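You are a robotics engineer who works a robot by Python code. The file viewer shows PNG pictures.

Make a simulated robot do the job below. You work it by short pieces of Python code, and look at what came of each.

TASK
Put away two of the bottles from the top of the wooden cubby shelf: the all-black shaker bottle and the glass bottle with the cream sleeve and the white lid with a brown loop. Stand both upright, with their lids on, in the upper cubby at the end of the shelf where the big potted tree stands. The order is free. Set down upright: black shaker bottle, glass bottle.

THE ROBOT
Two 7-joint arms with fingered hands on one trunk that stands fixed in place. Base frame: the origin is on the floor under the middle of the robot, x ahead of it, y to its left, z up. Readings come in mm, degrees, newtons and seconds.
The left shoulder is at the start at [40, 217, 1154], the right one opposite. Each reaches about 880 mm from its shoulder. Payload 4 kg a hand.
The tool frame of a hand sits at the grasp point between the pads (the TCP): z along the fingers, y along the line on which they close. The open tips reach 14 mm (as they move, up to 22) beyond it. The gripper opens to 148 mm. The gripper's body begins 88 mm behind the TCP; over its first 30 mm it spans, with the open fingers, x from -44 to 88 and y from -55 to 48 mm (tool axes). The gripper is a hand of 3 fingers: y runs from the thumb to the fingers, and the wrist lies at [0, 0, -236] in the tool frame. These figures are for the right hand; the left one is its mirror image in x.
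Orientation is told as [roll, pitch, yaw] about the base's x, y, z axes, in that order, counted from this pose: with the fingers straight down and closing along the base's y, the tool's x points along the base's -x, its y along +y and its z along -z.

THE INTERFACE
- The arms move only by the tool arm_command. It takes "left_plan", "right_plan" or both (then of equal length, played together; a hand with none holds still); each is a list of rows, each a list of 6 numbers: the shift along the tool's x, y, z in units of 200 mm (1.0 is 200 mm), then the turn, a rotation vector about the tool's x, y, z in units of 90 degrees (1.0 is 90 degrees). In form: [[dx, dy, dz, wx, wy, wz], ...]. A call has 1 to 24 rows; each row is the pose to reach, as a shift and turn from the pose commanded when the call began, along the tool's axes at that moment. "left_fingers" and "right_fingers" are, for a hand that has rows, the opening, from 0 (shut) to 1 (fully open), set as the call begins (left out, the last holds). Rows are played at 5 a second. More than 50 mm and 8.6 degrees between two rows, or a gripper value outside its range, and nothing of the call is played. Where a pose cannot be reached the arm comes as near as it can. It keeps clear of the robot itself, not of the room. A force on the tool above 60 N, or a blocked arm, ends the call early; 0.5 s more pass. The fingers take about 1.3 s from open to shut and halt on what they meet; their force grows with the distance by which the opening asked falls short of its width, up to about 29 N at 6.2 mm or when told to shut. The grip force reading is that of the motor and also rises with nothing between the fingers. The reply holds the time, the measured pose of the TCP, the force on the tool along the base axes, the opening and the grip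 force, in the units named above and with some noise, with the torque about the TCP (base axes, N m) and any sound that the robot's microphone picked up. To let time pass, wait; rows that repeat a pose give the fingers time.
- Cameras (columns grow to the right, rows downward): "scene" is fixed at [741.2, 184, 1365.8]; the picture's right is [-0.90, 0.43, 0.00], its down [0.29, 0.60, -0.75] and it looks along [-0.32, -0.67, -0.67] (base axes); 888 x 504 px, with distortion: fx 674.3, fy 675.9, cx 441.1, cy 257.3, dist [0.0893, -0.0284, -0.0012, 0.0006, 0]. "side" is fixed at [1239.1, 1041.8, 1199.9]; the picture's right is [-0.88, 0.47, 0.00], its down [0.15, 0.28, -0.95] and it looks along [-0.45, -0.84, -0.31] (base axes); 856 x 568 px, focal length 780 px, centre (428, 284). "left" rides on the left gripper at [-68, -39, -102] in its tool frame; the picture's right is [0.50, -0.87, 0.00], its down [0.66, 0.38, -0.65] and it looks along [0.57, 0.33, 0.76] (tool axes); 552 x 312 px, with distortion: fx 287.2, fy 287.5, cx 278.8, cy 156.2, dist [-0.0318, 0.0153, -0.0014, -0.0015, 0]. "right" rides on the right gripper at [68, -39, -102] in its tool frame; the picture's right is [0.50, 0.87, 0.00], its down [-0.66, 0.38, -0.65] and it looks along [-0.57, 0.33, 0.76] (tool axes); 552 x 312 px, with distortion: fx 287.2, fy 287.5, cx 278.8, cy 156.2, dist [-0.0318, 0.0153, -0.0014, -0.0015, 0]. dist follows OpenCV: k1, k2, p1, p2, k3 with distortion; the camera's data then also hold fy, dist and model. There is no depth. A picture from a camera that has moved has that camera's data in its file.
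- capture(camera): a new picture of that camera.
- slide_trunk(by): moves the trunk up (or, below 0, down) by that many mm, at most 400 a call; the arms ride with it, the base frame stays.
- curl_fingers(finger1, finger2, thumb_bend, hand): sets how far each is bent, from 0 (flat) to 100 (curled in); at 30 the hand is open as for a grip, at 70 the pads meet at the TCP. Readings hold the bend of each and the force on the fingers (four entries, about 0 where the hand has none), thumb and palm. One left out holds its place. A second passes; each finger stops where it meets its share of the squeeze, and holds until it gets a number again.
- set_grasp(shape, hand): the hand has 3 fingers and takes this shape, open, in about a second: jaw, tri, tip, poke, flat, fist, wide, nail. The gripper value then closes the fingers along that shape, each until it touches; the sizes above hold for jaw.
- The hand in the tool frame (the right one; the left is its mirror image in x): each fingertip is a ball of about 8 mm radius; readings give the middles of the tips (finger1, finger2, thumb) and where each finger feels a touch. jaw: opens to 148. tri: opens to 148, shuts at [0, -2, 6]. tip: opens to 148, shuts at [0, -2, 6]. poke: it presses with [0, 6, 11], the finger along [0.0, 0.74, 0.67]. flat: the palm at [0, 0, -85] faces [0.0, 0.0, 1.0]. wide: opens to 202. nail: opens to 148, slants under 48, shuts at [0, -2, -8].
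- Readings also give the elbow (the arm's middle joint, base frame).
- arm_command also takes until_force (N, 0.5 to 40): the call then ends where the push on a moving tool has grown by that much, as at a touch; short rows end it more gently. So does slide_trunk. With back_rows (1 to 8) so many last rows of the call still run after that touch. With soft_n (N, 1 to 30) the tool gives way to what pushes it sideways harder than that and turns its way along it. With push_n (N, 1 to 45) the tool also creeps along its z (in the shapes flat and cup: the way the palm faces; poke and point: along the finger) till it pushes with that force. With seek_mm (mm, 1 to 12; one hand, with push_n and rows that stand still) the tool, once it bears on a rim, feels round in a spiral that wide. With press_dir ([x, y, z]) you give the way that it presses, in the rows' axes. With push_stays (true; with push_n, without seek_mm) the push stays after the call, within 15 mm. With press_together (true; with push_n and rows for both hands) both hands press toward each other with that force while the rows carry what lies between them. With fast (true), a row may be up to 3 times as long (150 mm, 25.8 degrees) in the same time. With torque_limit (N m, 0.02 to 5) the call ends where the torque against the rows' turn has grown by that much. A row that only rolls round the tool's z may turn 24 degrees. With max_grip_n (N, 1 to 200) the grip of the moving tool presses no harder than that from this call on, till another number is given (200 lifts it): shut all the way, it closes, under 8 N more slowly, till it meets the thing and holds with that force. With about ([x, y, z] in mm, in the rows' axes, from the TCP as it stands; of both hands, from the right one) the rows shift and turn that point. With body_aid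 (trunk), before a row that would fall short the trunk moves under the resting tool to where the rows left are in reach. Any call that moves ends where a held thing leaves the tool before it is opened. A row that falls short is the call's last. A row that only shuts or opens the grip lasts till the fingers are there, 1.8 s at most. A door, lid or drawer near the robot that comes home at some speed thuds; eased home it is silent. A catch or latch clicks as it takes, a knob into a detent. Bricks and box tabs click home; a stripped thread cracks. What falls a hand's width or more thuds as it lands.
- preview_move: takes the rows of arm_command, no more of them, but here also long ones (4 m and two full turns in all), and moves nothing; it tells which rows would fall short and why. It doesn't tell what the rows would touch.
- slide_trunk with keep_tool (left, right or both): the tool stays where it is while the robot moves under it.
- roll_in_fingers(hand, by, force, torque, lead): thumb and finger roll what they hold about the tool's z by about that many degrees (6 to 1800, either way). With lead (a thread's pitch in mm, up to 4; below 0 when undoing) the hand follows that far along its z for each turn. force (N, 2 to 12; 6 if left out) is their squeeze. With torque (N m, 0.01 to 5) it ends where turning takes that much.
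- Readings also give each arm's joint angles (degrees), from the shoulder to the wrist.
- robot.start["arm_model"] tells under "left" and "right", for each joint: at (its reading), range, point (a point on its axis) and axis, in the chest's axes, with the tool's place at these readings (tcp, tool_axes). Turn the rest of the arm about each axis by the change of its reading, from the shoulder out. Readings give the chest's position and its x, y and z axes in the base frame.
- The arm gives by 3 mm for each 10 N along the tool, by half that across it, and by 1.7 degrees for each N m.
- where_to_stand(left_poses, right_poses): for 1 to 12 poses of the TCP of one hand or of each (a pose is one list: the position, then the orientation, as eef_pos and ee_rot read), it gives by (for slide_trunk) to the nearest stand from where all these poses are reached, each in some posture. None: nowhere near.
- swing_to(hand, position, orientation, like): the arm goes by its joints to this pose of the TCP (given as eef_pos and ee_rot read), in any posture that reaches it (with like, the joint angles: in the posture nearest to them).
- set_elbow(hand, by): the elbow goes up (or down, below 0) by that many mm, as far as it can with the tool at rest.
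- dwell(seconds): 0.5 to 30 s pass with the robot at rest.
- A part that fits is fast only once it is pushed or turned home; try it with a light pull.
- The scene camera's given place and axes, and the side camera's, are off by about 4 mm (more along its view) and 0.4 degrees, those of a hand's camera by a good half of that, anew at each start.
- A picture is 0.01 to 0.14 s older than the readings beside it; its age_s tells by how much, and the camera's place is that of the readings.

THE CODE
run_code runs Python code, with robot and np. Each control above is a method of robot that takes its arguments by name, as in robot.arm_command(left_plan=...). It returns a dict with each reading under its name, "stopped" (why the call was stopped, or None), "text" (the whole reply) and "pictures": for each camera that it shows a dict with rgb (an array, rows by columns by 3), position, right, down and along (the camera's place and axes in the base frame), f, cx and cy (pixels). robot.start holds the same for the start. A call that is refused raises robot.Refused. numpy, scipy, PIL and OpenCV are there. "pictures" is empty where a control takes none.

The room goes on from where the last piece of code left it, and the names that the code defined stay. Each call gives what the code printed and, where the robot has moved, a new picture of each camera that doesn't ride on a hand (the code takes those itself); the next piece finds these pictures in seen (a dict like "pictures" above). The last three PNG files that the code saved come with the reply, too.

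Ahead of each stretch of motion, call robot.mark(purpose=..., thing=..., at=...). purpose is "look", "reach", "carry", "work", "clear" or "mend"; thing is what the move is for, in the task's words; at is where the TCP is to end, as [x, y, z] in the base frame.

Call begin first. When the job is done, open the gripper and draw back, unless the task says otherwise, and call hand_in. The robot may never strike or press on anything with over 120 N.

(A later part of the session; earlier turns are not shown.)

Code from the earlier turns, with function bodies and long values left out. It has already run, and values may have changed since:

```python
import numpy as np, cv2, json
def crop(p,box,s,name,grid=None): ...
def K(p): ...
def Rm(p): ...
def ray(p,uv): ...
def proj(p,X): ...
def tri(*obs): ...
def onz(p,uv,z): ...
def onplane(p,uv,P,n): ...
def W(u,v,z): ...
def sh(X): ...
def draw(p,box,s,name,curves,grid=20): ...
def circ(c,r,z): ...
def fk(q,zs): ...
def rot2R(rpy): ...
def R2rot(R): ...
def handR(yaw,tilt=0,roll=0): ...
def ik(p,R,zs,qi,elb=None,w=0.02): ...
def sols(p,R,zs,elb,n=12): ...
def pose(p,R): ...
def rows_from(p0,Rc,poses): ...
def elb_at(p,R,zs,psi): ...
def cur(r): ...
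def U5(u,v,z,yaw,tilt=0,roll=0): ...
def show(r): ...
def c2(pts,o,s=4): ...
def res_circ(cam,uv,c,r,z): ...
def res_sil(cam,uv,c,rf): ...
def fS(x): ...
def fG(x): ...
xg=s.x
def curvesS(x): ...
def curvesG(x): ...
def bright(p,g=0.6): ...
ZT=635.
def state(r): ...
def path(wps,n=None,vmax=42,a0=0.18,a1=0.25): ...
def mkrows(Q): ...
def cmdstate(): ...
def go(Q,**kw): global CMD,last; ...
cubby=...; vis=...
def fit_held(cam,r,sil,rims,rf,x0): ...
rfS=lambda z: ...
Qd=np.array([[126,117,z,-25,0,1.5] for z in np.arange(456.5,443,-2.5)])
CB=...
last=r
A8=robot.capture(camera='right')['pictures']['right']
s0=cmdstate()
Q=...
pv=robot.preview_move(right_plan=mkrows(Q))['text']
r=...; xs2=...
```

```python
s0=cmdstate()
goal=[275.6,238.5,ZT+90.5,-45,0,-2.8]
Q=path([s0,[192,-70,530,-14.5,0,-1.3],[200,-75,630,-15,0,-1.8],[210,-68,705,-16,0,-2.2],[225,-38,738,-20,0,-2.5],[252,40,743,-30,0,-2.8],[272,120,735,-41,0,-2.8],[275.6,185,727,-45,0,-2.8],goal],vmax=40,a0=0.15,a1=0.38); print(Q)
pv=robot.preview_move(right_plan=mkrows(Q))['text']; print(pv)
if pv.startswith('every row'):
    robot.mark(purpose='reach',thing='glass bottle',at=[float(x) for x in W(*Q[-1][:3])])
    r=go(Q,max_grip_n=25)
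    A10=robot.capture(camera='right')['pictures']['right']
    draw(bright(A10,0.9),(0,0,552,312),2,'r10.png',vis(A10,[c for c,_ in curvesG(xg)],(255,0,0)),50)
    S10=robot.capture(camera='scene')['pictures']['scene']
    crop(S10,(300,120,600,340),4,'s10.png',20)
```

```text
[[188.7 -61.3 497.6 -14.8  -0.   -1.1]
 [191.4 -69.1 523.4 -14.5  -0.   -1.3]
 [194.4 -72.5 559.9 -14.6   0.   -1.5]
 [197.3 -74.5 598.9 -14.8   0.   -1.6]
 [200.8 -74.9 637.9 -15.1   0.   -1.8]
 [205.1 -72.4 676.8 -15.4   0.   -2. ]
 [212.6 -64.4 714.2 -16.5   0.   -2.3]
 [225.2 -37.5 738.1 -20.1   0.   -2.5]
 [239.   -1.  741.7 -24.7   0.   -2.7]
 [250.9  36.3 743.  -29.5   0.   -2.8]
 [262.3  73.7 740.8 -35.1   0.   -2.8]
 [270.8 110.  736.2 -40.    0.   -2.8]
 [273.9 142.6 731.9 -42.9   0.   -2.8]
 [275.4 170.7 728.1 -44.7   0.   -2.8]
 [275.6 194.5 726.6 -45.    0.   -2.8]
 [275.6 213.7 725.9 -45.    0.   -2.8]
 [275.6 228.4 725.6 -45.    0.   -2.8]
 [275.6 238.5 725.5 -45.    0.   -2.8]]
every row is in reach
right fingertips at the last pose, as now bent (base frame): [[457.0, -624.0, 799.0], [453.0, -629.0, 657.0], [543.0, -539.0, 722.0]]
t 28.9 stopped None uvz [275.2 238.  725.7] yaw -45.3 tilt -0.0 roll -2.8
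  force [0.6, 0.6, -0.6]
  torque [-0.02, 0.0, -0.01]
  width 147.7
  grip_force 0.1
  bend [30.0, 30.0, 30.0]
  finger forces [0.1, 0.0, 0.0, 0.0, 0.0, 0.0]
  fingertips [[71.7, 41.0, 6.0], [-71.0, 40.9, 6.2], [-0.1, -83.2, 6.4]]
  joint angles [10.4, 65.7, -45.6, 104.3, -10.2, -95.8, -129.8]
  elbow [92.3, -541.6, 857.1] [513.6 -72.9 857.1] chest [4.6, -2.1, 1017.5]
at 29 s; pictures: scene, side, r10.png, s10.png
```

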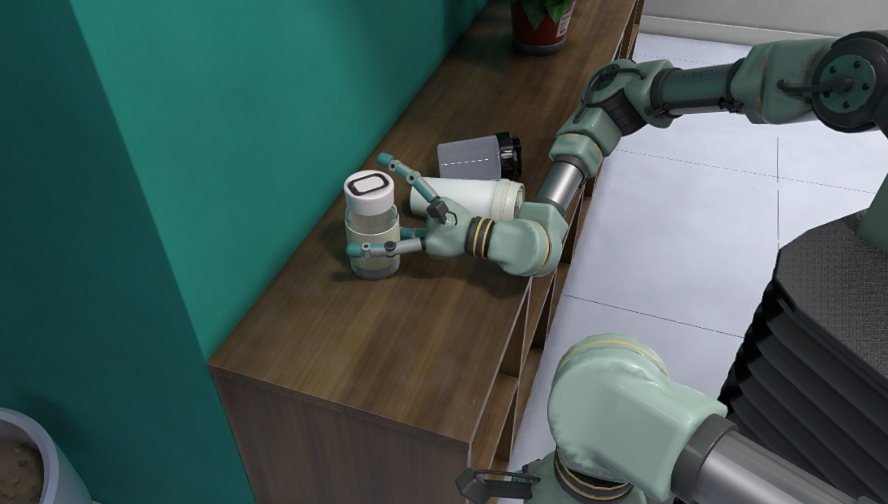

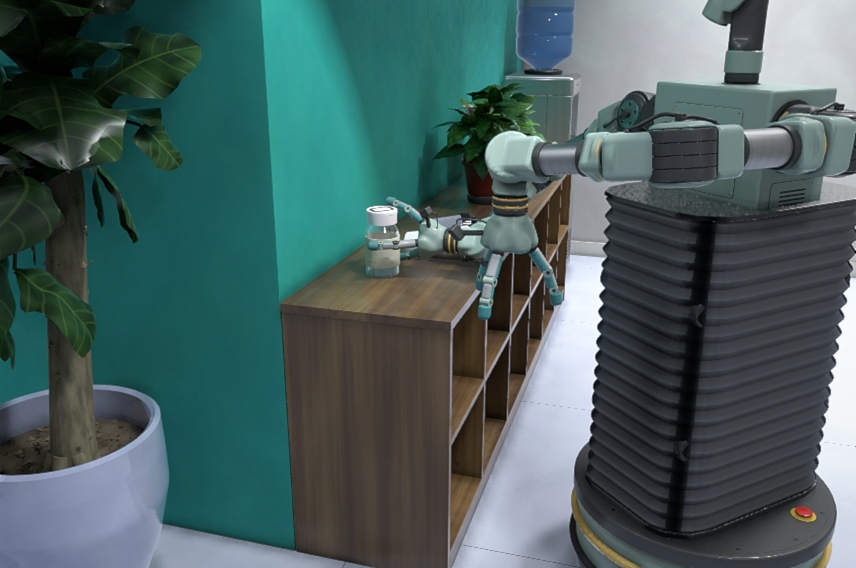

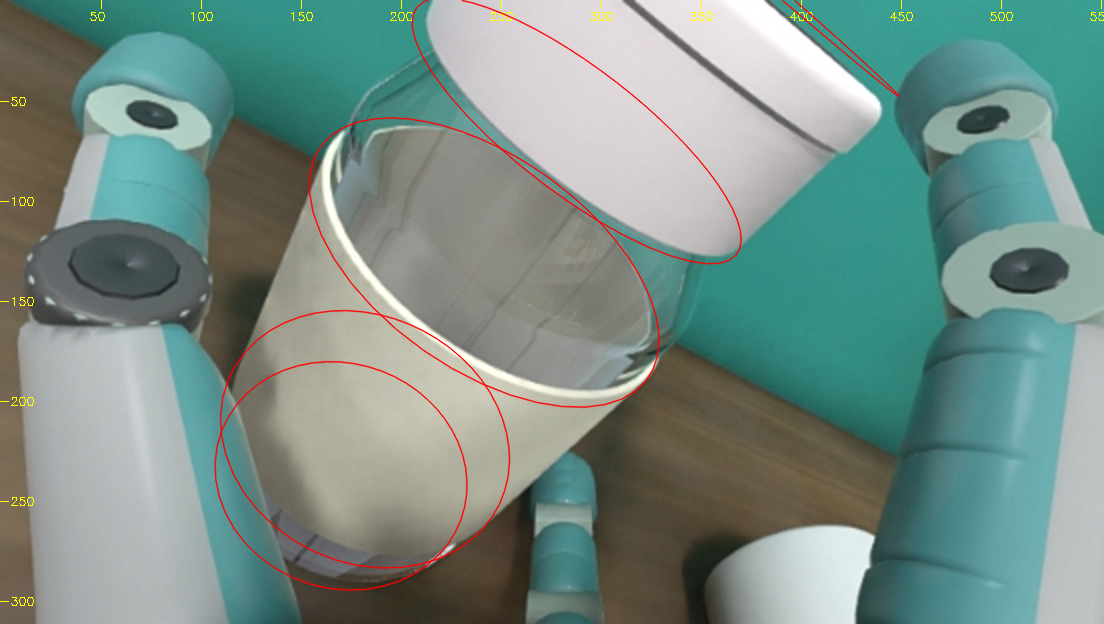

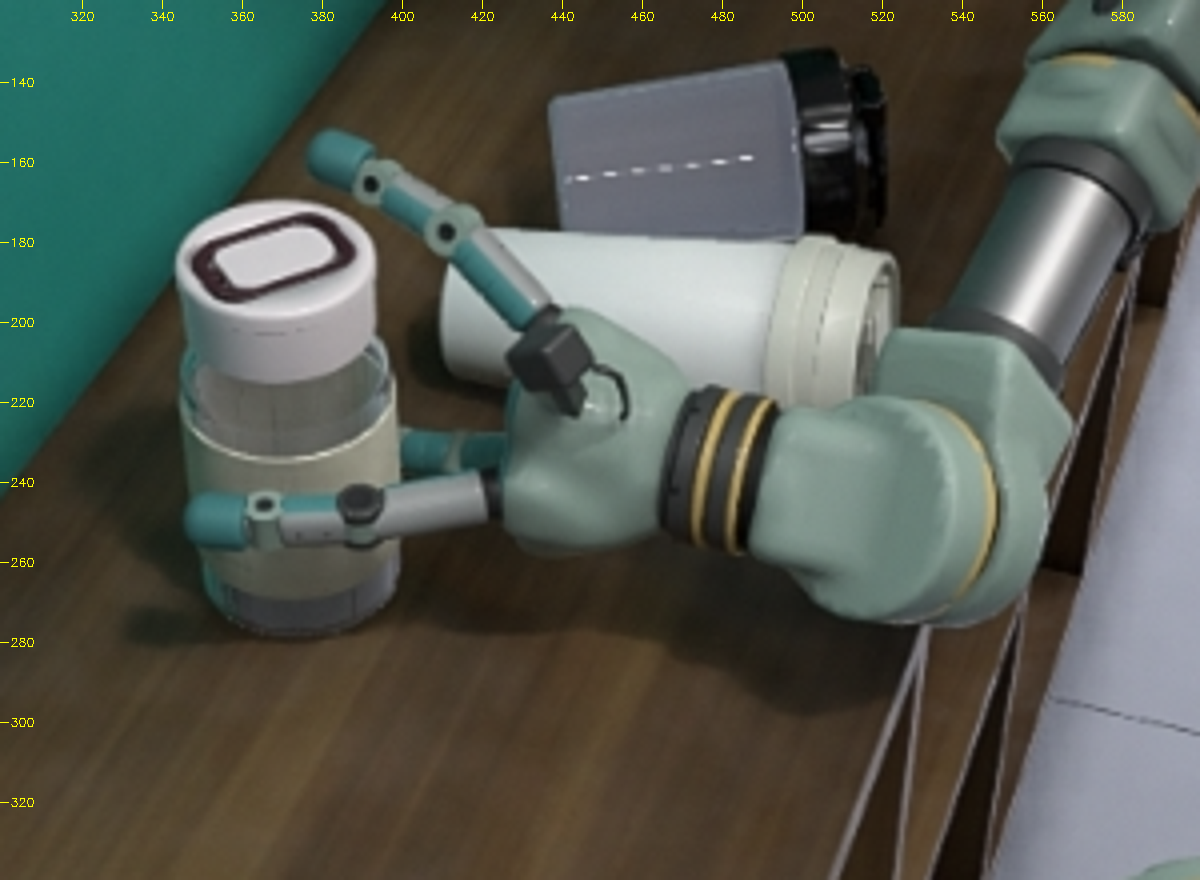

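```python
o=(0,0)
silg=c2([(318,185),(280,275),(237,385),(645,385),(560,455),(470,537)],o,2)
rimg=[(uv,40.3,93.6) for uv in c2([(325,210),(360,275),(430,338),(520,385),(600,400)],o,2)]+[(uv,40.3,23) for uv in c2([(285,510),(340,540),(400,556)],o,2)]+[(uv,34.8,125) for uv in c2([(432,40),(480,115),(560,185),(650,240),(715,257)],o,2)]
xg1,Rb=fit_held(A10,last,silg,rimg,lambda z:40.3,[-91,-17,2,2.8,0.1])
p,R=cur(last); print(sh(p+R@xg1[:3]), 'axis at tool x=0:',xg1[:3]-Rb[:,2]*xg1[0]/Rb[0,2])
```

```text
base in tool [-89.8 -16.8   5.1   2.4   1.4] rms 0.33 axis in tool [0.999, 0.043, -0.024] lean deg 1.4
[262.9 243.2 635.1] axis at tool x=0: [  0. -13.   3.]
at 29 s; pictures: none, as the robot has not moved
```

```python
r=robot.curl_fingers(finger1=62,finger2=62,thumb_bend=62,hand='right'); last=r; show(r); print(r.get('right_touch'))
A11=robot.capture(camera='right')['pictures']['right']
crop(A11,(0,0,552,312),2,'r11.png',50)
S11=robot.capture(camera='scene')['pictures']['scene']
crop(S11,(300,120,600,340),4,'s11.png',20)
```

```text
t 30.3 stopped None uvz [275.2 238.2 726.2] yaw -45.0 tilt -0.0 roll -2.7
  force [0.7, 0.7, 1.1]
  torque [-0.01, 0.01, -0.01]
  width 87.6
  grip_force 22.9
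  bend [40.0, 41.0, 59.0]
  finger forces [11.2, 11.2, 0.0, 0.0, 23.7, 0.0]
  fingertips [[50.8, 36.1, 10.9], [-49.1, 35.6, 11.2], [-0.6, -52.4, 14.6]]
  joint angles [10.4, 65.8, -45.6, 104.3, -10.2, -95.7, -129.7]
  elbow [92.3, -541.6, 857.1] [513.6 -72.9 857.1] chest [4.6, -1.8, 1017.6]
[[51.8, 31.1, 7.8], [-49.0, 30.7, 8.8], [0.6, -47.9, 0.5]]
at 30 s; pictures: scene, side, r11.png, s11.png
```

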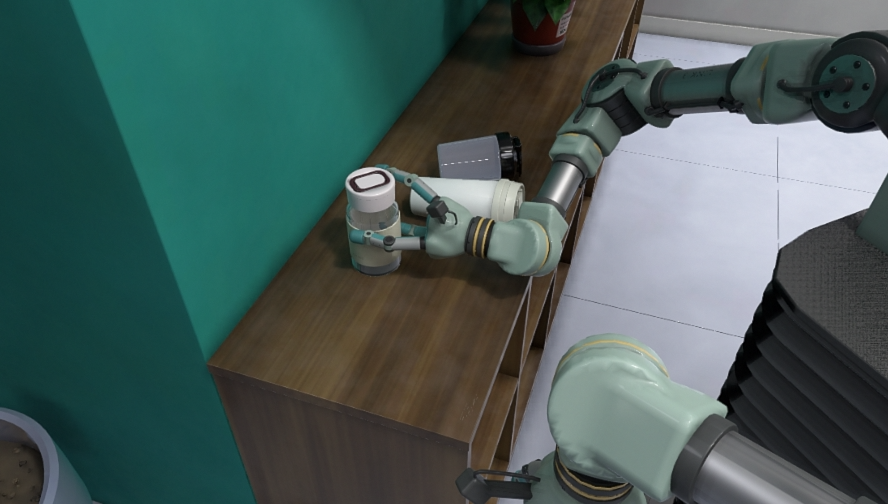

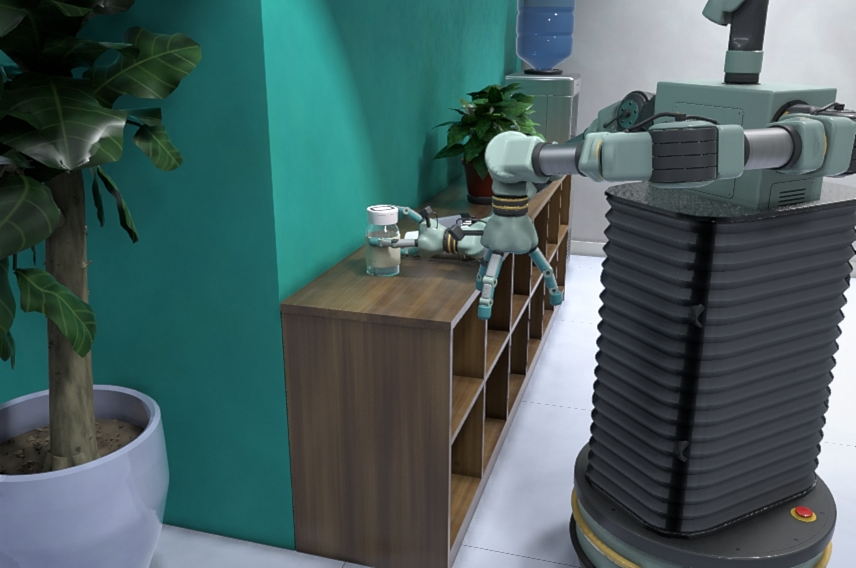

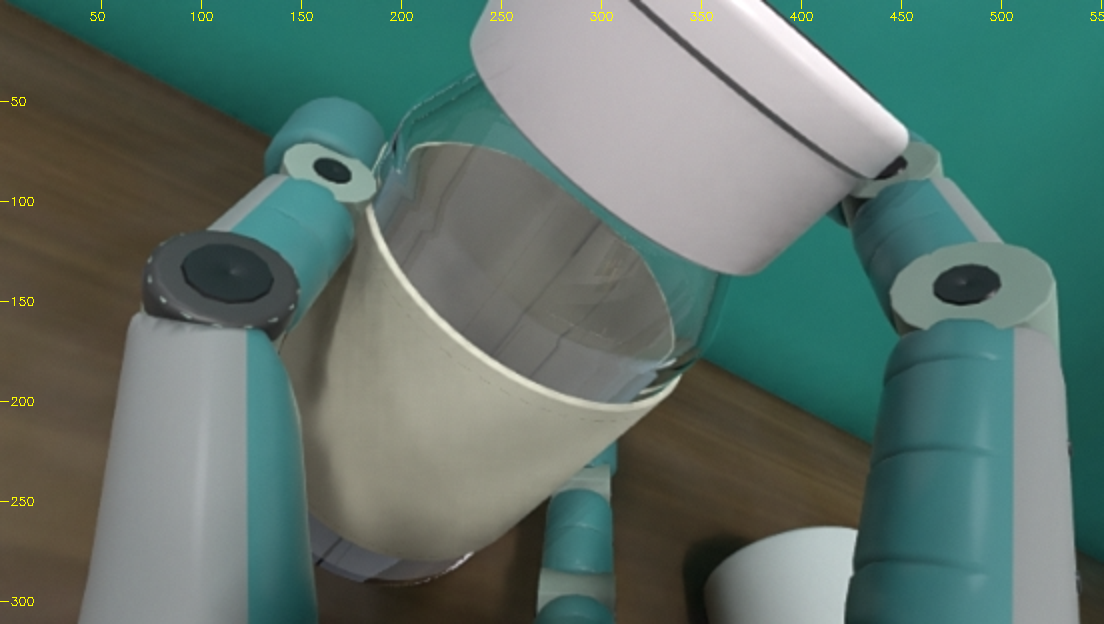

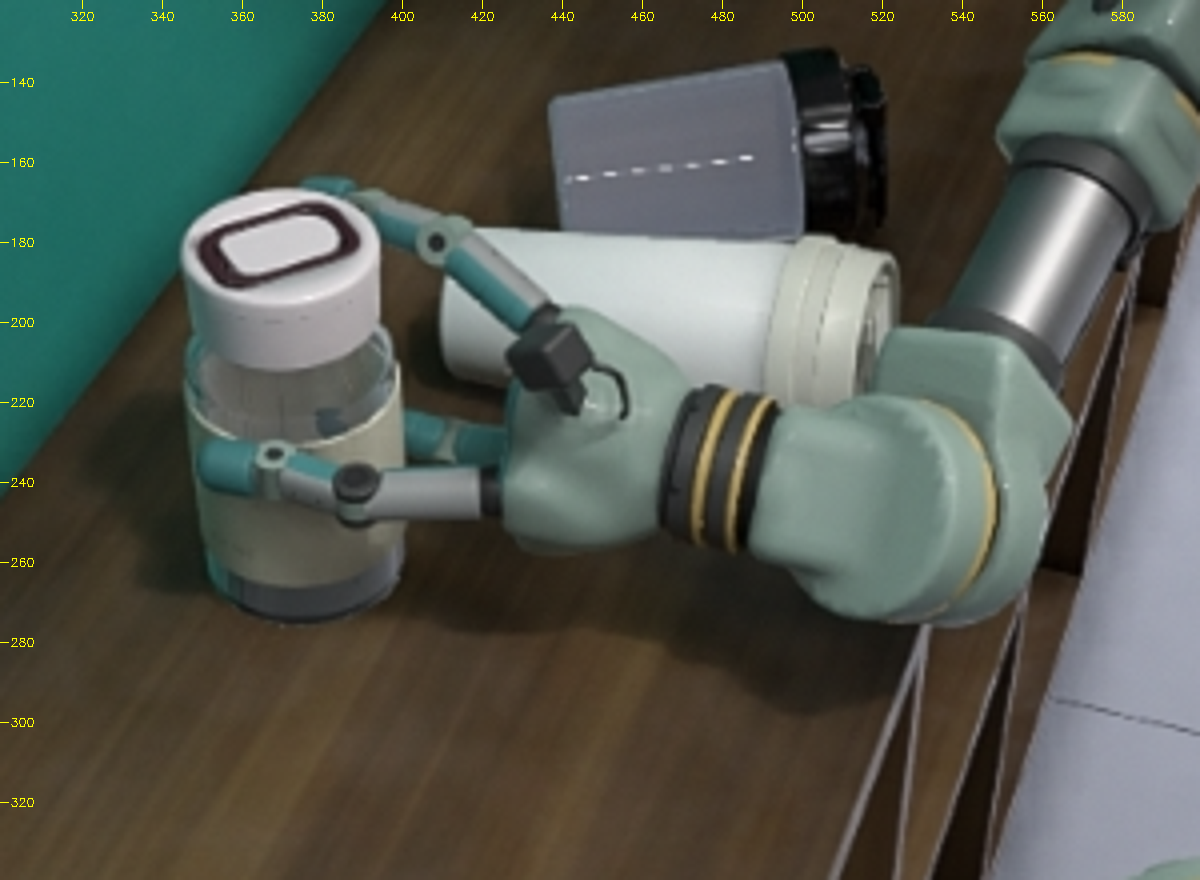

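```python
silg=c2([(345,245),(310,305),(665,395),(590,455),(510,522)],o,2)
rimg=[(uv,40.3,93.6) for uv in c2([(375,240),(410,300),(470,358),(550,397),(620,411)],o,2)]+[(uv,40.3,23) for uv in c2([(315,520),(370,547),(430,561)],o,2)]+[(uv,34.8,125) for uv in c2([(475,68),(520,135),(590,202),(670,252),(735,275)],o,2)]
xg2,Rb=fit_held(A11,last,silg,rimg,lambda z:40.3,[-91,-10,2,2.8,0.1])
s0=cmdstate(); rl=-2.6
Q=path([s0,[275.6,234,740,-45,0,rl],[274,180,748,-44,0,rl],[258,70,748,-33,0,rl],[232,-25,745,-22,0,rl],[218,-66,718,-17.5,0,rl],[215,-77,650,-17,0,rl],[217,-77,545,-18,0,rl],[221,-62,492,-20,0,rl],[233,-15,477,-26,0,rl],[248,45,472,-35.5,0,rl],[258,86,466,-42,0,rl],[260,97,460,-43,0,rl]],n=24,a0=0.14,a1=0.2); print(Q)
print(np.linalg.norm(np.diff(np.r_[[s0],Q][:,:3],axis=0),axis=1))
Qd=np.array([[260,97,z,-43,0,rl] for z in np.arange(457.5,443,-2.5)])
pv=robot.preview_move(right_plan=mkrows(Q))['text']; print(pv)
```

```text
base in tool [-93.4  -9.5   6.2   3.    0. ] rms 0.66 axis in tool [0.999, 0.053, -0.001] lean deg 0.3
[[275.6 234.8 739.2 -45.    0.   -2.6]
 [275.2 214.5 745.5 -44.8   0.   -2.6]
 [274.3 185.8 747.9 -44.2   0.   -2.6]
 [271.7 151.3 748.  -42.3   0.   -2.6]
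 [266.7 116.6 748.  -38.7   0.   -2.6]
 [260.4  82.2 748.  -34.4   0.   -2.6]
 [253.1  47.9 747.9 -30.5   0.   -2.6]
 [244.   14.1 747.1 -26.6   0.   -2.6]
 [233.8 -19.4 745.4 -22.6   0.   -2.6]
 [223.3 -50.5 734.6 -19.1   0.   -2.6]
 [217.  -69.6 707.3 -17.3   0.   -2.6]
 [215.3 -75.7 672.8 -17.1   0.   -2.6]
 [215.  -77.  637.9 -17.    0.   -2.6]
 [215.5 -77.  602.8 -17.2   0.   -2.6]
 [216.3 -77.  567.8 -17.7   0.   -2.6]
 [217.5 -76.1 532.8 -18.2   0.   -2.6]
 [219.8 -66.7 499.3 -19.4   0.   -2.6]
 [226.9 -38.9 481.6 -22.9   0.   -2.6]
 [235.4  -5.5 475.9 -27.4   0.   -2.6]
 [243.4  26.6 473.5 -32.5   0.   -2.6]
 [250.   53.  471.2 -36.8   0.   -2.6]
 [255.3  73.8 468.6 -40.4   0.   -2.6]
 [258.5  88.7 465.  -42.3   0.   -2.6]
 [260.   97.  460.  -43.    0.   -2.6]]
[14.2 21.2 28.8 34.6 35.  35.  35.  35.  35.  34.5 34.  35.  35.  35.
 35.  35.  34.9 33.7 35.  33.1 27.4 21.5 15.7  9.9]
every row is in reach
right fingertips at the last pose, as now bent (base frame): [[377.0, -514.0, 512.0], [374.0, -517.0, 413.0], [438.0, -453.0, 458.0]]
at 30 s; pictures: scene, side
```

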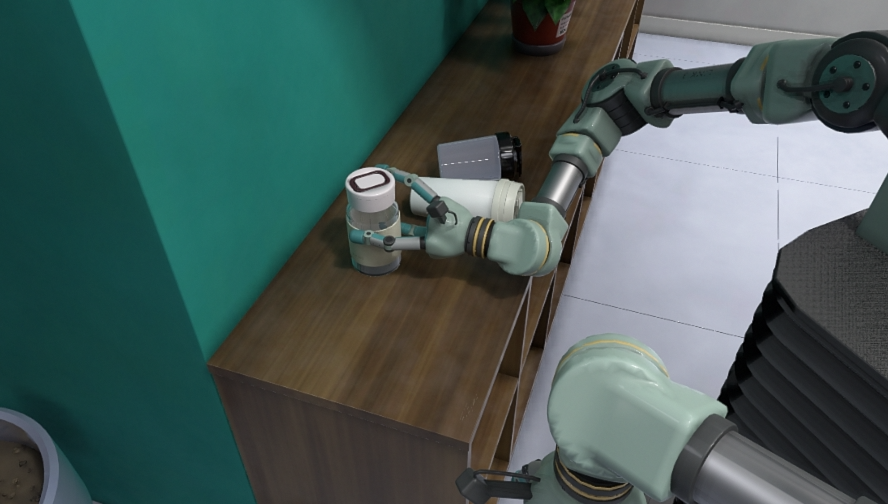

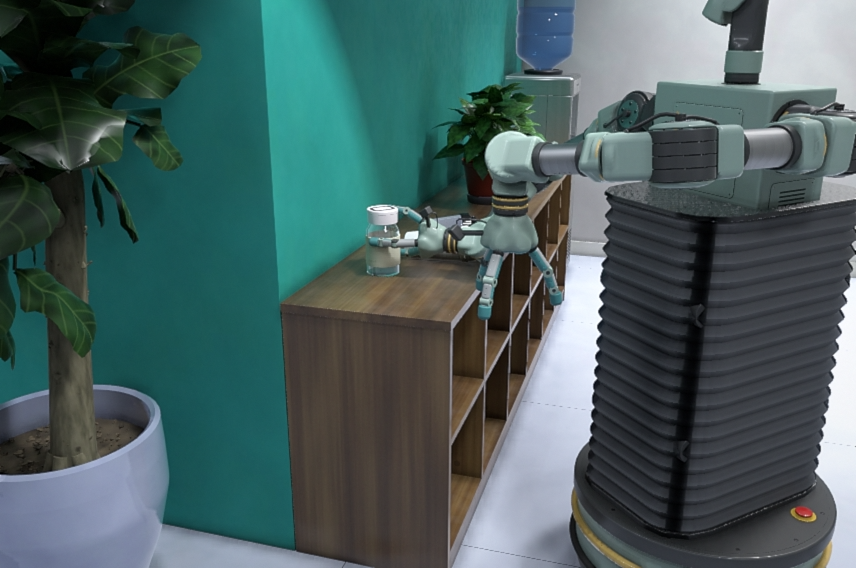

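```python
Q=path([s0,[275.6,234,740,-45,0,rl],[274,180,748,-44,0,rl],[258,70,749,-33,0,rl],[230,-32,748,-21,0,rl],[217,-72,725,-17,0,rl],[214,-81,655,-16,0,rl],[217,-78,545,-18,0,rl],[221,-62,492,-20,0,rl],[233,-15,477,-26,0,rl],[248,45,472,-35.5,0,rl],[258,86,466,-42,0,rl],[260,97,460,-43,0,rl]],n=24,a0=0.14,a1=0.2); print(Q[7:13])
pv=robot.preview_move(right_plan=mkrows(Q))['text']; print(pv)
if pv.startswith('every row'):
    robot.mark(purpose='carry',thing='glass bottle',at=[float(x) for x in W(260,97,451)])
    r=go(Q); print(r.get('right_touch'))
    A12=robot.capture(camera='right')['pictures']['right']
    draw(bright(A12,0.7),(0,0,552,312),2,'r12.png',vis(A12,CB),50)
```

```text
[[243.   10.6 748.7 -26.    0.   -2.6]
 [232.6 -23.4 748.2 -21.9   0.   -2.6]
 [222.3 -55.9 740.1 -18.6   0.   -2.6]
 [215.9 -75.3 713.1 -16.6   0.   -2.6]
 [214.3 -80.1 677.9 -16.1   0.   -2.6]
 [214.1 -81.  642.3 -16.    0.   -2.6]]
every row is in reach
right fingertips at the last pose, as now bent (base frame): [[377.0, -514.0, 512.0], [374.0, -517.0, 413.0], [438.0, -453.0, 458.0]]
t 35.6 stopped None uvz [259.5  95.2 459.5] yaw -43.2 tilt -0.0 roll -2.7
  force [0.4, -0.3, -3.3]
  torque [-0.03, 0.06, 0.0]
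  width 86.7
  grip_force 22.3
  bend [41.0, 41.0, 59.0]
  finger forces [11.3, 11.3, 0.1, 0.0, 22.5, 0.0]
  fingertips [[48.3, 37.2, 10.7], [-49.1, 35.6, 11.2], [0.1, -52.5, 14.5]]
  joint angles [4.2, 31.7, -57.1, 58.5, -37.5, -97.9, -100.1]
  elbow [78.3, -388.0, 697.6] [ 414.9 -191.4  697.6] chest [4.5, -1.7, 1017.3]
[[48.2, 32.3, 8.2], [-49.9, 30.3, 8.3], [0.0, -47.6, -0.2]]
at 36 s; pictures: scene, side, r12.png
```

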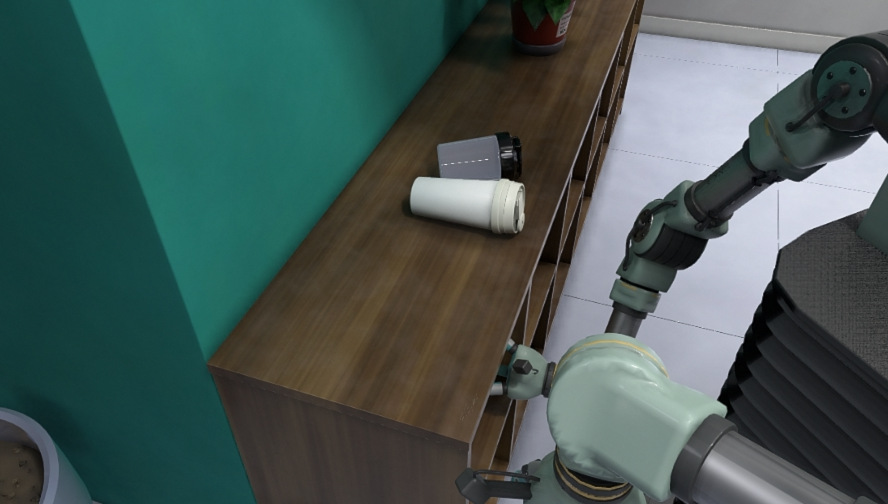

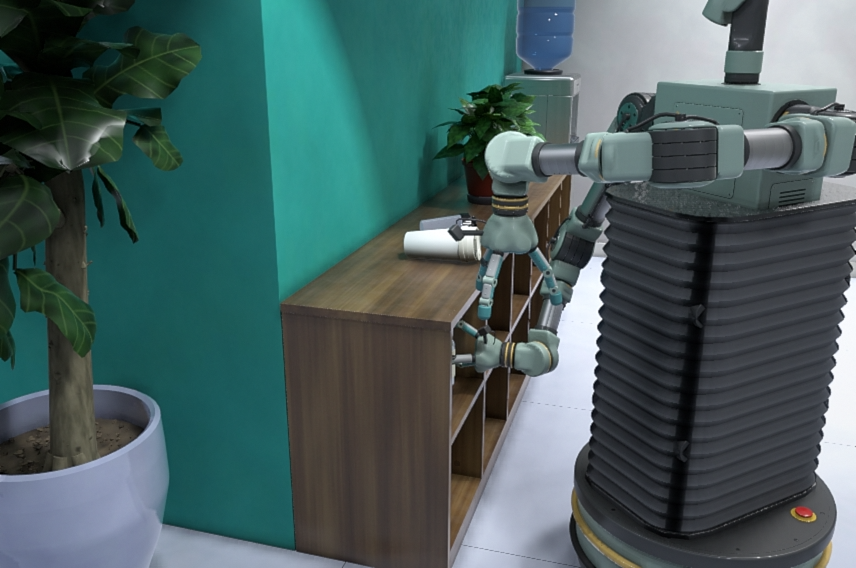

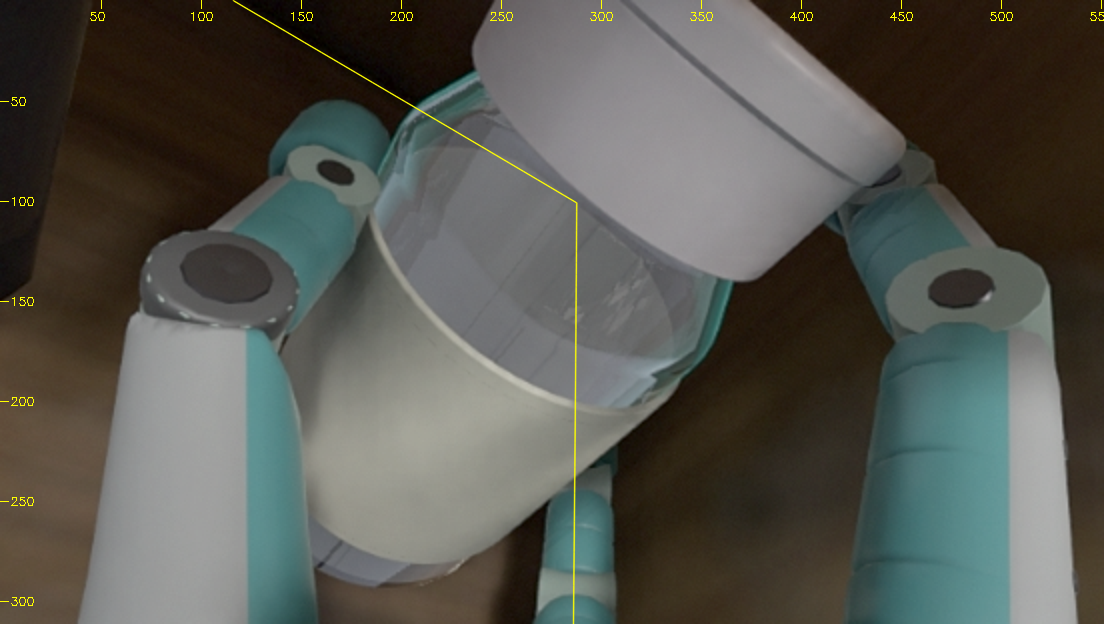

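```python
Qd=np.array([[260,97,z,-43,0,-2.9] for z in np.arange(457.5,443,-2.5)])
r=go(Qd,until_force=3.5); print(r.get('right_touch'))
```

```text
t 37.5 stopped stopped in row 6 (right hand): the force on the tool changed by as much as was asked; the commanded pose now lies on the row's line, as far along as the tool got uvz [258.4  96.4 449. ] yaw -43.2 tilt 0.1 roll -2.6
  force [-0.2, 0.5, -3.3]
  torque [-0.03, -0.02, -0.02]
  width 86.3
  grip_force 22.3
  bend [41.0, 41.0, 59.0]
  finger forces [11.3, 10.9, 0.0, 0.0, 22.3, 0.1]
  fingertips [[48.9, 37.6, 11.8], [-49.4, 36.8, 11.2], [0.1, -52.5, 14.5]]
  joint angles [5.2, 29.7, -57.7, 53.5, -38.6, -96.7, -97.9]
  elbow [86.3, -378.5, 692.0] [ 402.5 -192.5  692. ] chest [4.6, -1.7, 1017.3]
[[50.0, 31.1, 7.5], [-49.0, 31.1, 7.9], [-0.5, -46.8, 0.7]]
at 38 s; pictures: scene, side
```

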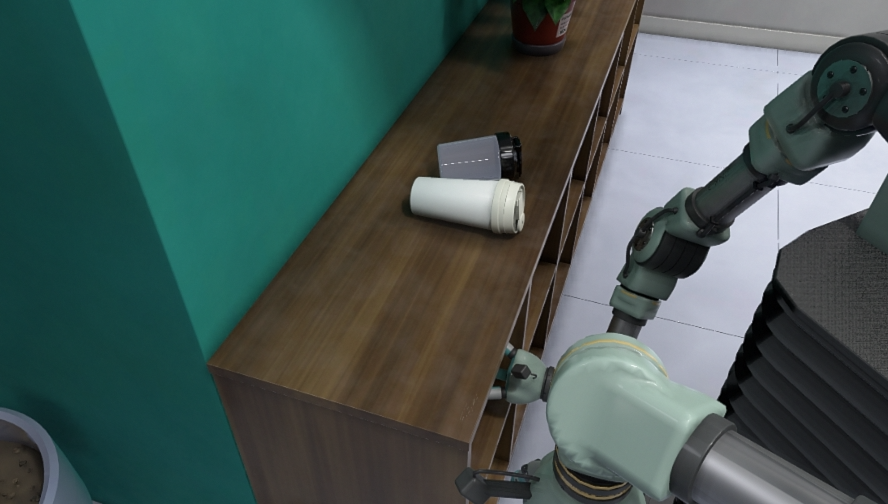

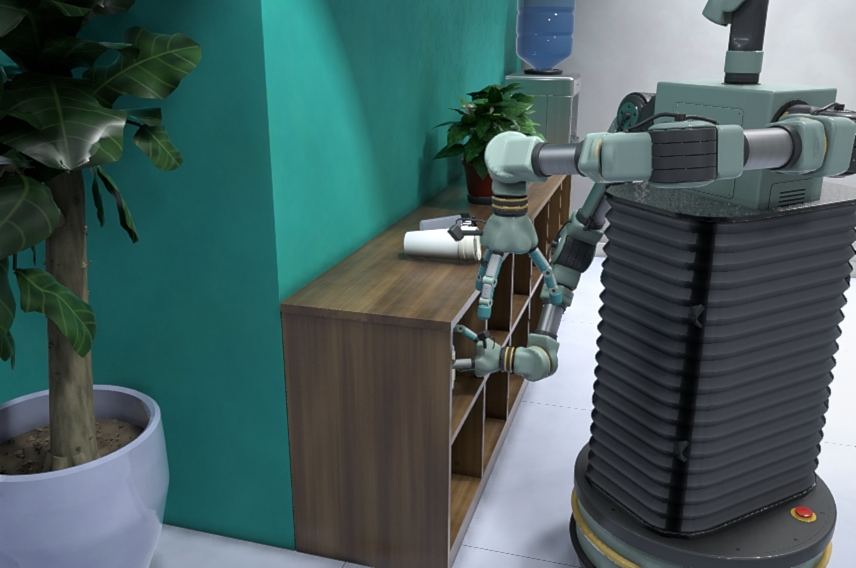

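```python
r=robot.arm_command(right_plan=[[-1.2/200,0,0,0,0,0]]); last=r; show(r)
robot.mark(purpose='clear',thing='glass bottle',at=[float(x) for x in W(220,-75,490)])
if r['right_force'][2]>-2.2:
    r=robot.arm_command(right_plan=[[0,0,0,0,0,0]],right_fingers=1.0); last=r; show(r)
    A13=robot.capture(camera='right')['pictures']['right']
    draw(bright(A13,0.7),(0,0,552,312),2,'r13.png',vis(A13,CB),50)
```

```text
t 38.0 stopped None uvz [258.6  96.9 448.7] yaw -43.3 tilt -0.1 roll -2.7
  force [-0.6, 0.4, 0.2]
  torque [-0.04, 0.06, 0.04]
  width 86.3
  grip_force 22.0
  bend [41.0, 41.0, 59.0]
  finger forces [10.9, 11.5, 0.0, 0.0, 22.2, 0.0]
  fingertips [[48.9, 37.6, 11.8], [-49.4, 36.8, 11.2], [0.1, -52.5, 14.5]]
  joint angles [5.3, 29.5, -57.7, 52.9, -38.8, -96.6, -97.7]
  elbow [87.1, -373.8, 693.9] [ 398.6 -195.2  693.9] chest [4.2, -1.3, 1017.3]
t 38.8 stopped None uvz [260.6  97.7 448.8] yaw -43.2 tilt -0.0 roll -2.6
  force [0.3, -0.8, -0.4]
  torque [0.0, 0.01, 0.02]
  width 132.5
  grip_force 0.1
  bend [38.0, 38.0, 36.0]
  finger forces [0.1, 0.2, 0.0, 0.0, 0.1, 0.0]
  fingertips [[54.1, 38.9, 11.1], [-53.9, 39.1, 11.3], [-1.0, -56.1, 11.7]]
  joint angles [5.5, 29.4, -57.8, 52.4, -38.8, -96.4, -97.4]
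  elbow [90.5, -373.0, 688.4] [ 395.6 -193.4  688.4] chest [4.2, -1.3, 1017.3]
at 39 s; pictures: scene, side, r13.png
```

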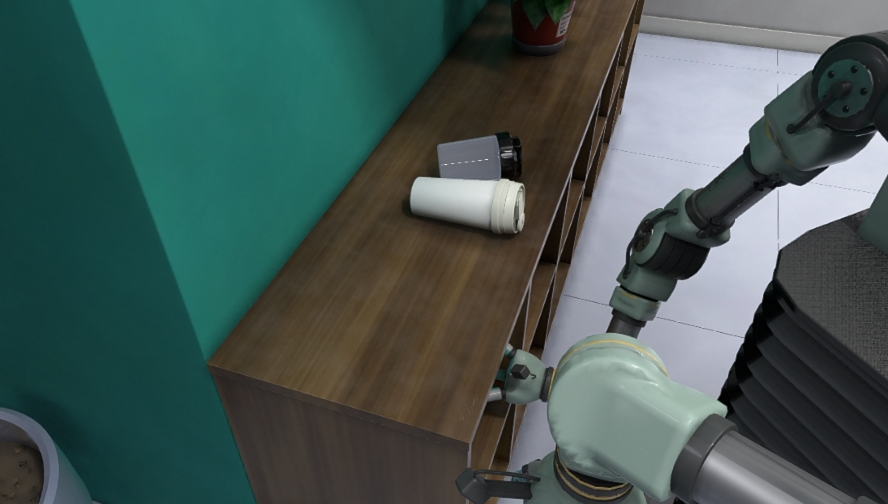

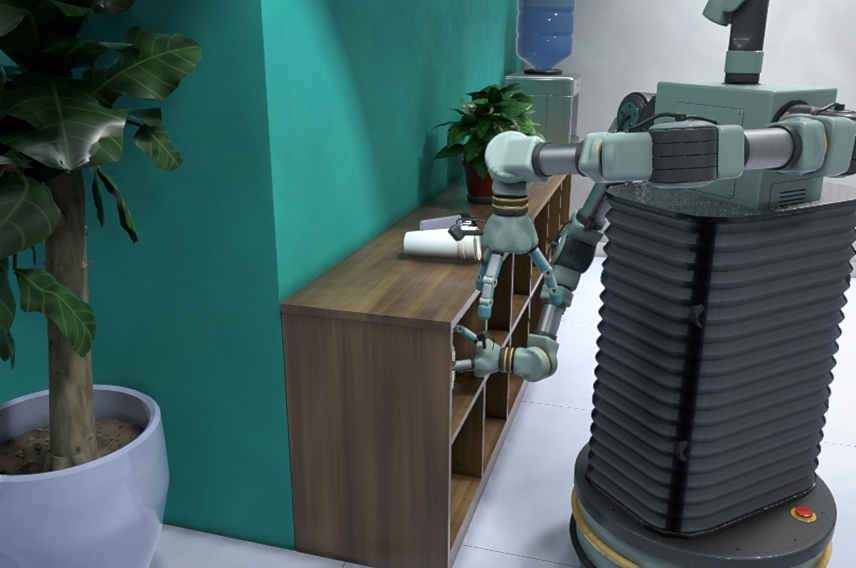

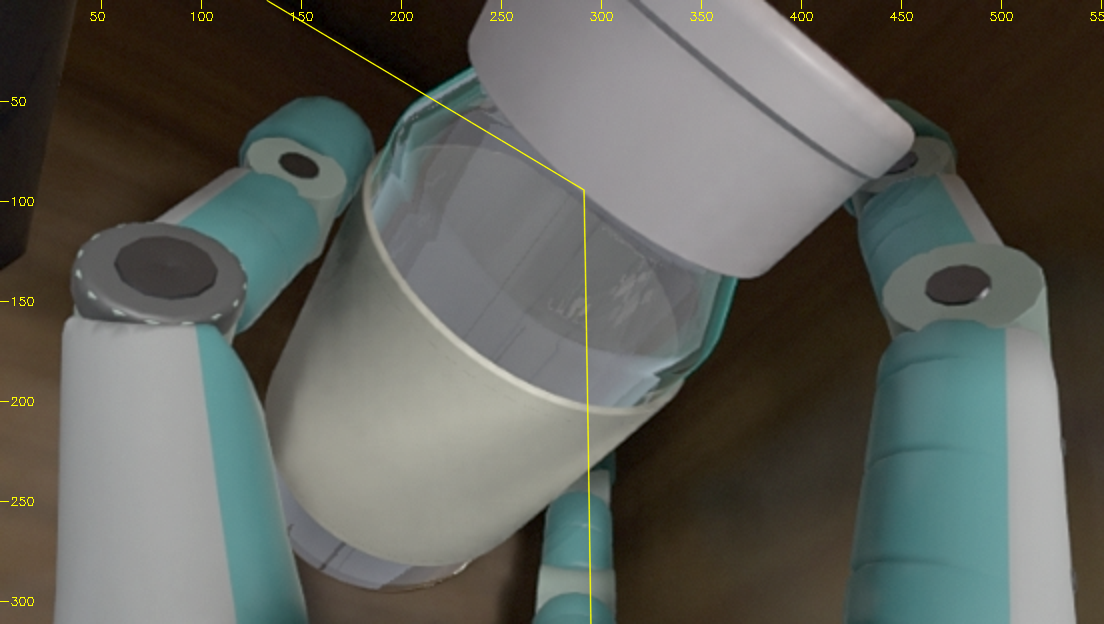

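```python
print(r['text'])
A14=robot.capture(camera='right')['pictures']['right']
draw(bright(A14,0.7),(0,0,552,312),2,'r14.png',vis(A14,CB),50)
```

```text
time_s: 38.8
left_eef_pos: [521.7, -13.2, 754.4]
left_ee_rot: [0.1, 0.2, 0.2]
left_force: [-0.1, -0.3, -0.2]
left_mean force: [0.16, 0.1, -0.12]
left_torque: [-0.03, 0.01, -0.04]
left_width: 148.1
left_grip_force: 0.0
left_shape: jaw
left_bend: [30.0, 30.0, 30.0]
left_finger forces: [0.0, 0.0, 0.0, 0.0, 0.0, 0.0]
left_fingertips: [[-70.9, 40.7, 6.1], [71.1, 40.6, 6.0], [-0.1, -82.1, 6.2]]
left_joint angles: [92.6, 8.4, -98.8, 81.0, -116.4, 98.7, -47.9]
left_elbow: [405.8, 239.8, 1031.4]
right_eef_pos: [391.8, -483.3, 448.8]
right_ee_rot: [90.8, 87.4, -132.4]
right_force: [0.3, -0.8, -0.4]
right_mean force: [-0.38, 0.02, 0.45]
right_torque: [0.0, 0.01, 0.02]
right_width: 132.5
right_grip_force: 0.1
right_shape: jaw
right_bend: [38.0, 38.0, 36.0]
right_finger forces: [0.1, 0.2, 0.0, 0.0, 0.1, 0.0]
right_fingertips: [[54.1, 38.9, 11.1], [-53.9, 39.1, 11.3], [-1.0, -56.1, 11.7]]
right_joint angles: [5.5, 29.4, -57.8, 52.4, -38.8, -96.4, -97.4]
right_elbow: [90.5, -373.0, 688.4]
right joints allow a turn about the tool's z of: [280.0, -120.0]
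trunk travel left (down, up): [-187.0, 319.0]
chest position: [4.2, -1.3, 1017.3]
chest axes: [[1.0, 0.0, -0.0037], [0.0, 1.0, 0.0013], [0.0037, -0.0013, 1.0]]
at 39 s; pictures: r14.png
```

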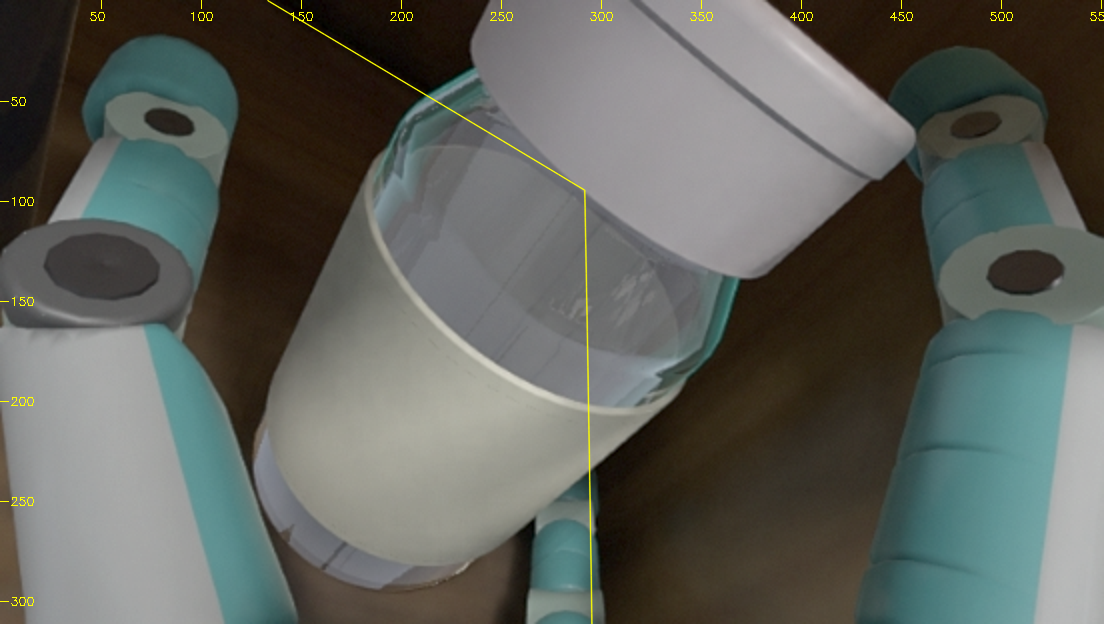

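```python
CMD=cur(last); s0=cmdstate(); print(s0)
Q=path([s0,[263.5,78,449.5,-43,0,-2.6],[262,40,453,-40.5,0,-2.4],[246,-20,472,-28,0,-1.5],[224,-72,505,-17,0,-0.5],[214,-95,522,-12,0,0]],vmax=36,a0=0.35,a1=0.3); print(Q)
pv=robot.preview_move(right_plan=mkrows(Q))['text']; print(pv)
if pv.startswith('every row'):
    robot.mark(purpose='clear',thing='glass bottle',at=[float(x) for x in W(*Q[-1][:3])])
    r=go(Q)
    A15=robot.capture(camera='right')['pictures']['right']
    cg=W(252,103,0)[:2]; xg3=np.array([*cg,*(xg[2:]+np.array([1,0,1,1,0,1,1])*(358-635))])
    draw(bright(A15,0.6),(0,0,552,312),2,'r15.png',vis(A15,CB)+curvesS(xs2)+curvesG(xg3),50)
    crop(bright(A15,0.55),(200,0,500,230),4,'r15b.png',20)
```

```text
[260.6  97.7 448.8 -43.2  -0.   -2.6]
[[263.1  84.1 449.2 -43.1  -0.   -2.6]
 [263.2  63.  450.5 -42.4   0.   -2.6]
 [261.5  34.6 453.9 -39.9   0.   -2.4]
 [255.    5.7 461.6 -34.2   0.   -2. ]
 [246.4 -18.7 471.4 -28.3   0.   -1.5]
 [235.7 -46.1 486.8 -22.5   0.   -1. ]
 [224.9 -69.8 503.5 -17.5   0.   -0.5]
 [217.8 -86.3 515.3 -13.9   0.   -0.2]
 [214.  -95.  522.  -12.    0.    0. ]]
every row is in reach
right fingertips at the last pose, as now bent (base frame): [[286.0, -353.0, 590.0], [286.0, -354.0, 451.0], [312.0, -234.0, 520.0]]
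t 42.4 stopped None uvz [212.4 -95.9 522.6] yaw -12.1 tilt 0.0 roll -0.3
  force [-0.4, 0.2, -0.4]
  torque [0.0, 0.01, 0.0]
  width 146.2
  grip_force 0.0
  bend [30.0, 30.0, 31.0]
  finger forces [0.0, 0.1, 0.0, 0.0, 0.0, 0.1]
  fingertips [[70.5, 40.7, 5.7], [-71.1, 41.2, 6.2], [-0.2, -82.3, 4.7]]
  joint angles [-9.3, 42.4, -71.7, 91.2, -55.5, -105.2, -105.2]
  elbow [5.1, -442.0, 730.5] [ 504.8 -205.   730.5] chest [3.7, -1.3, 1017.3]
at 42 s; pictures: scene, side, r15.png, r15b.png
```

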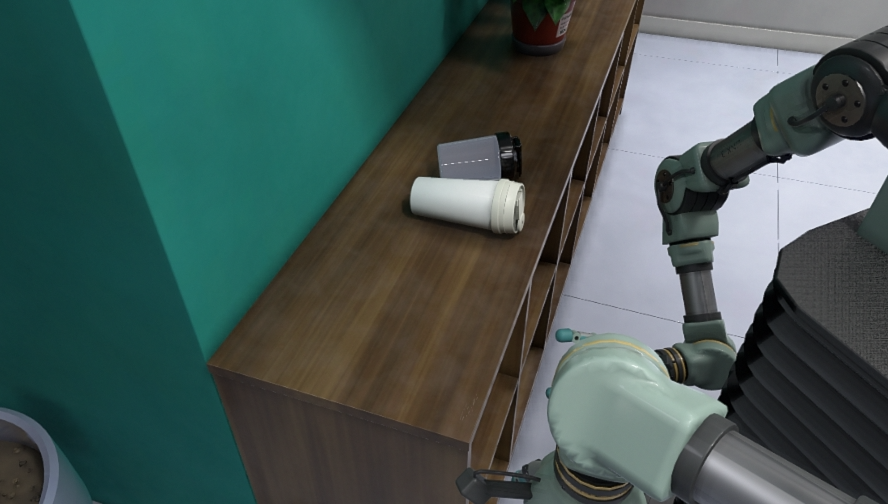

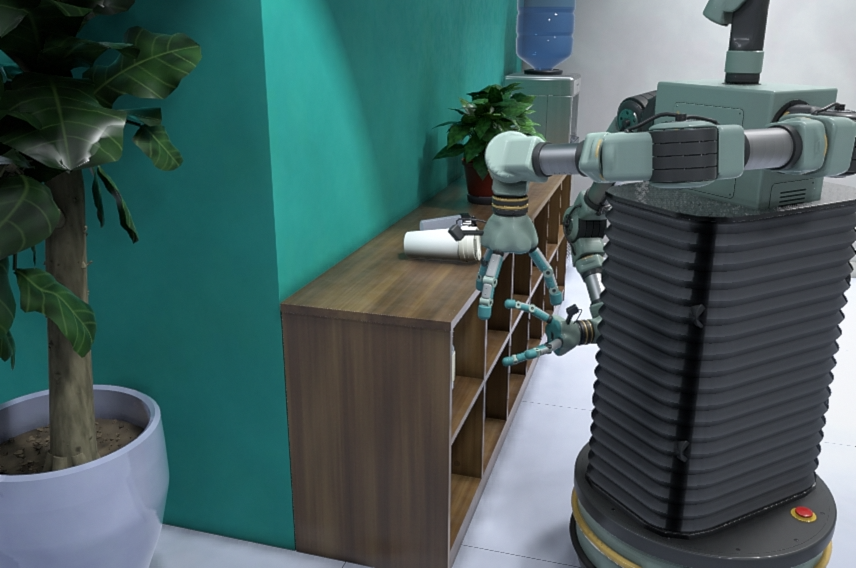

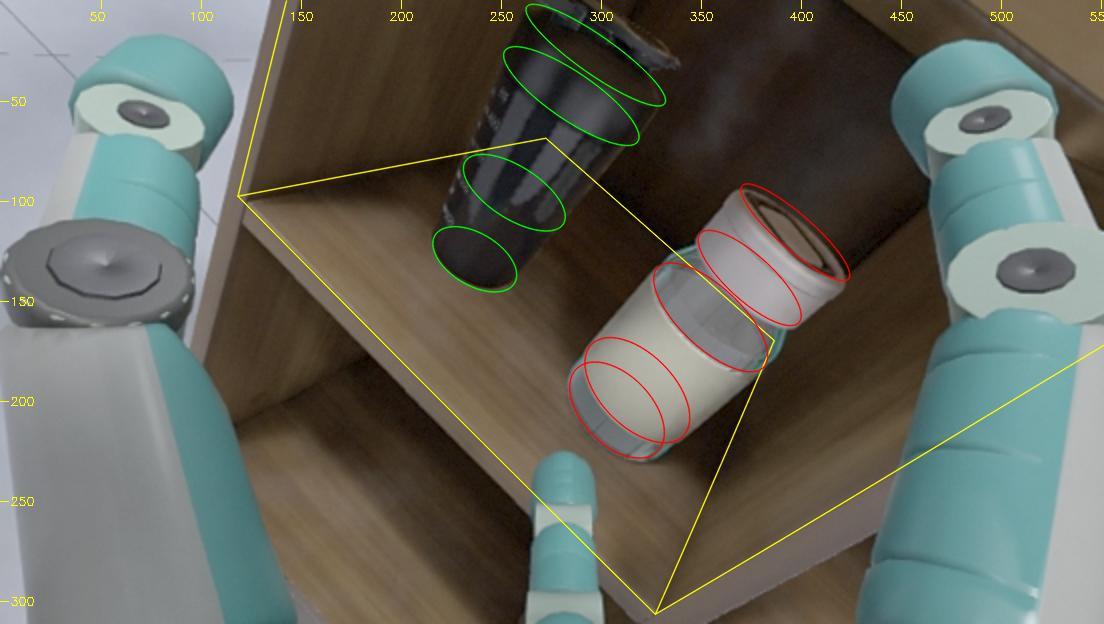

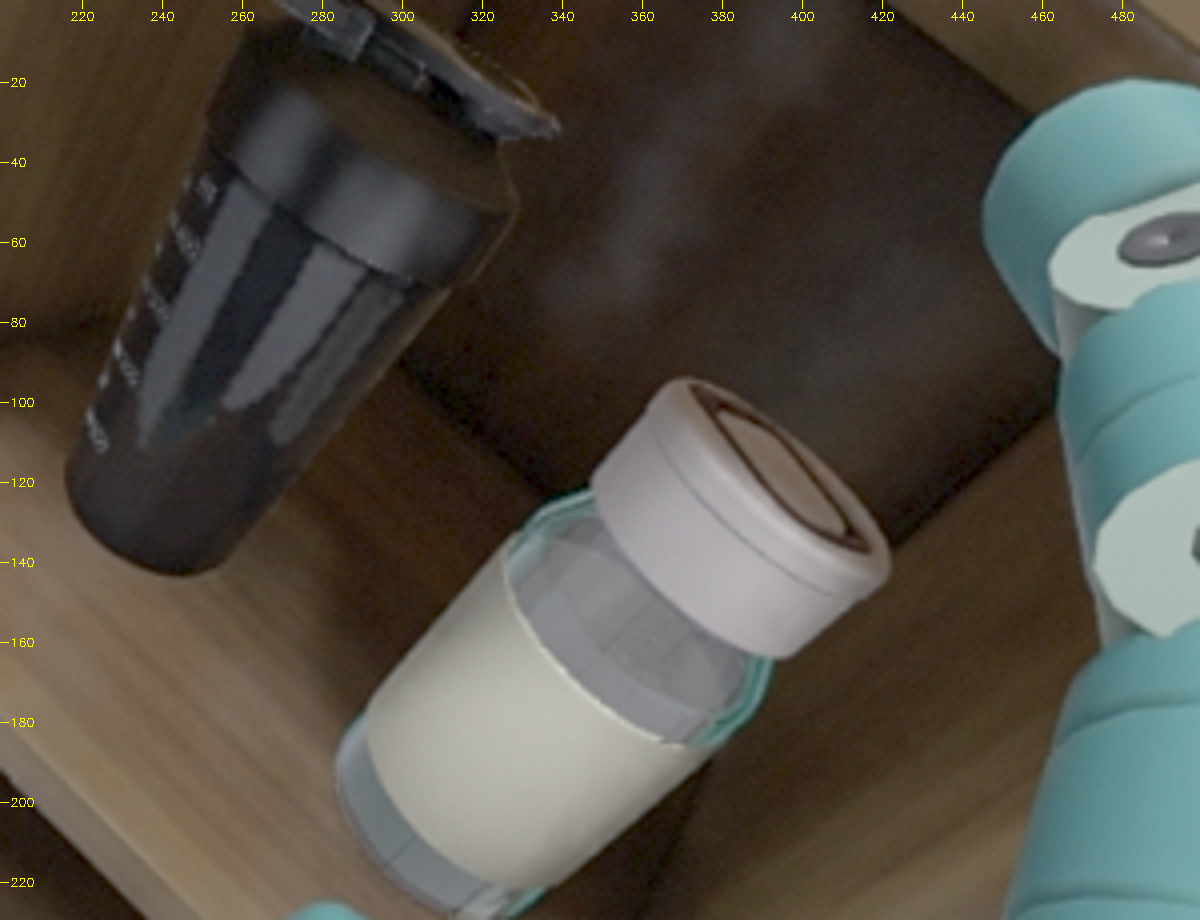

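Request:
hand_in()

```text
Handed in.
```

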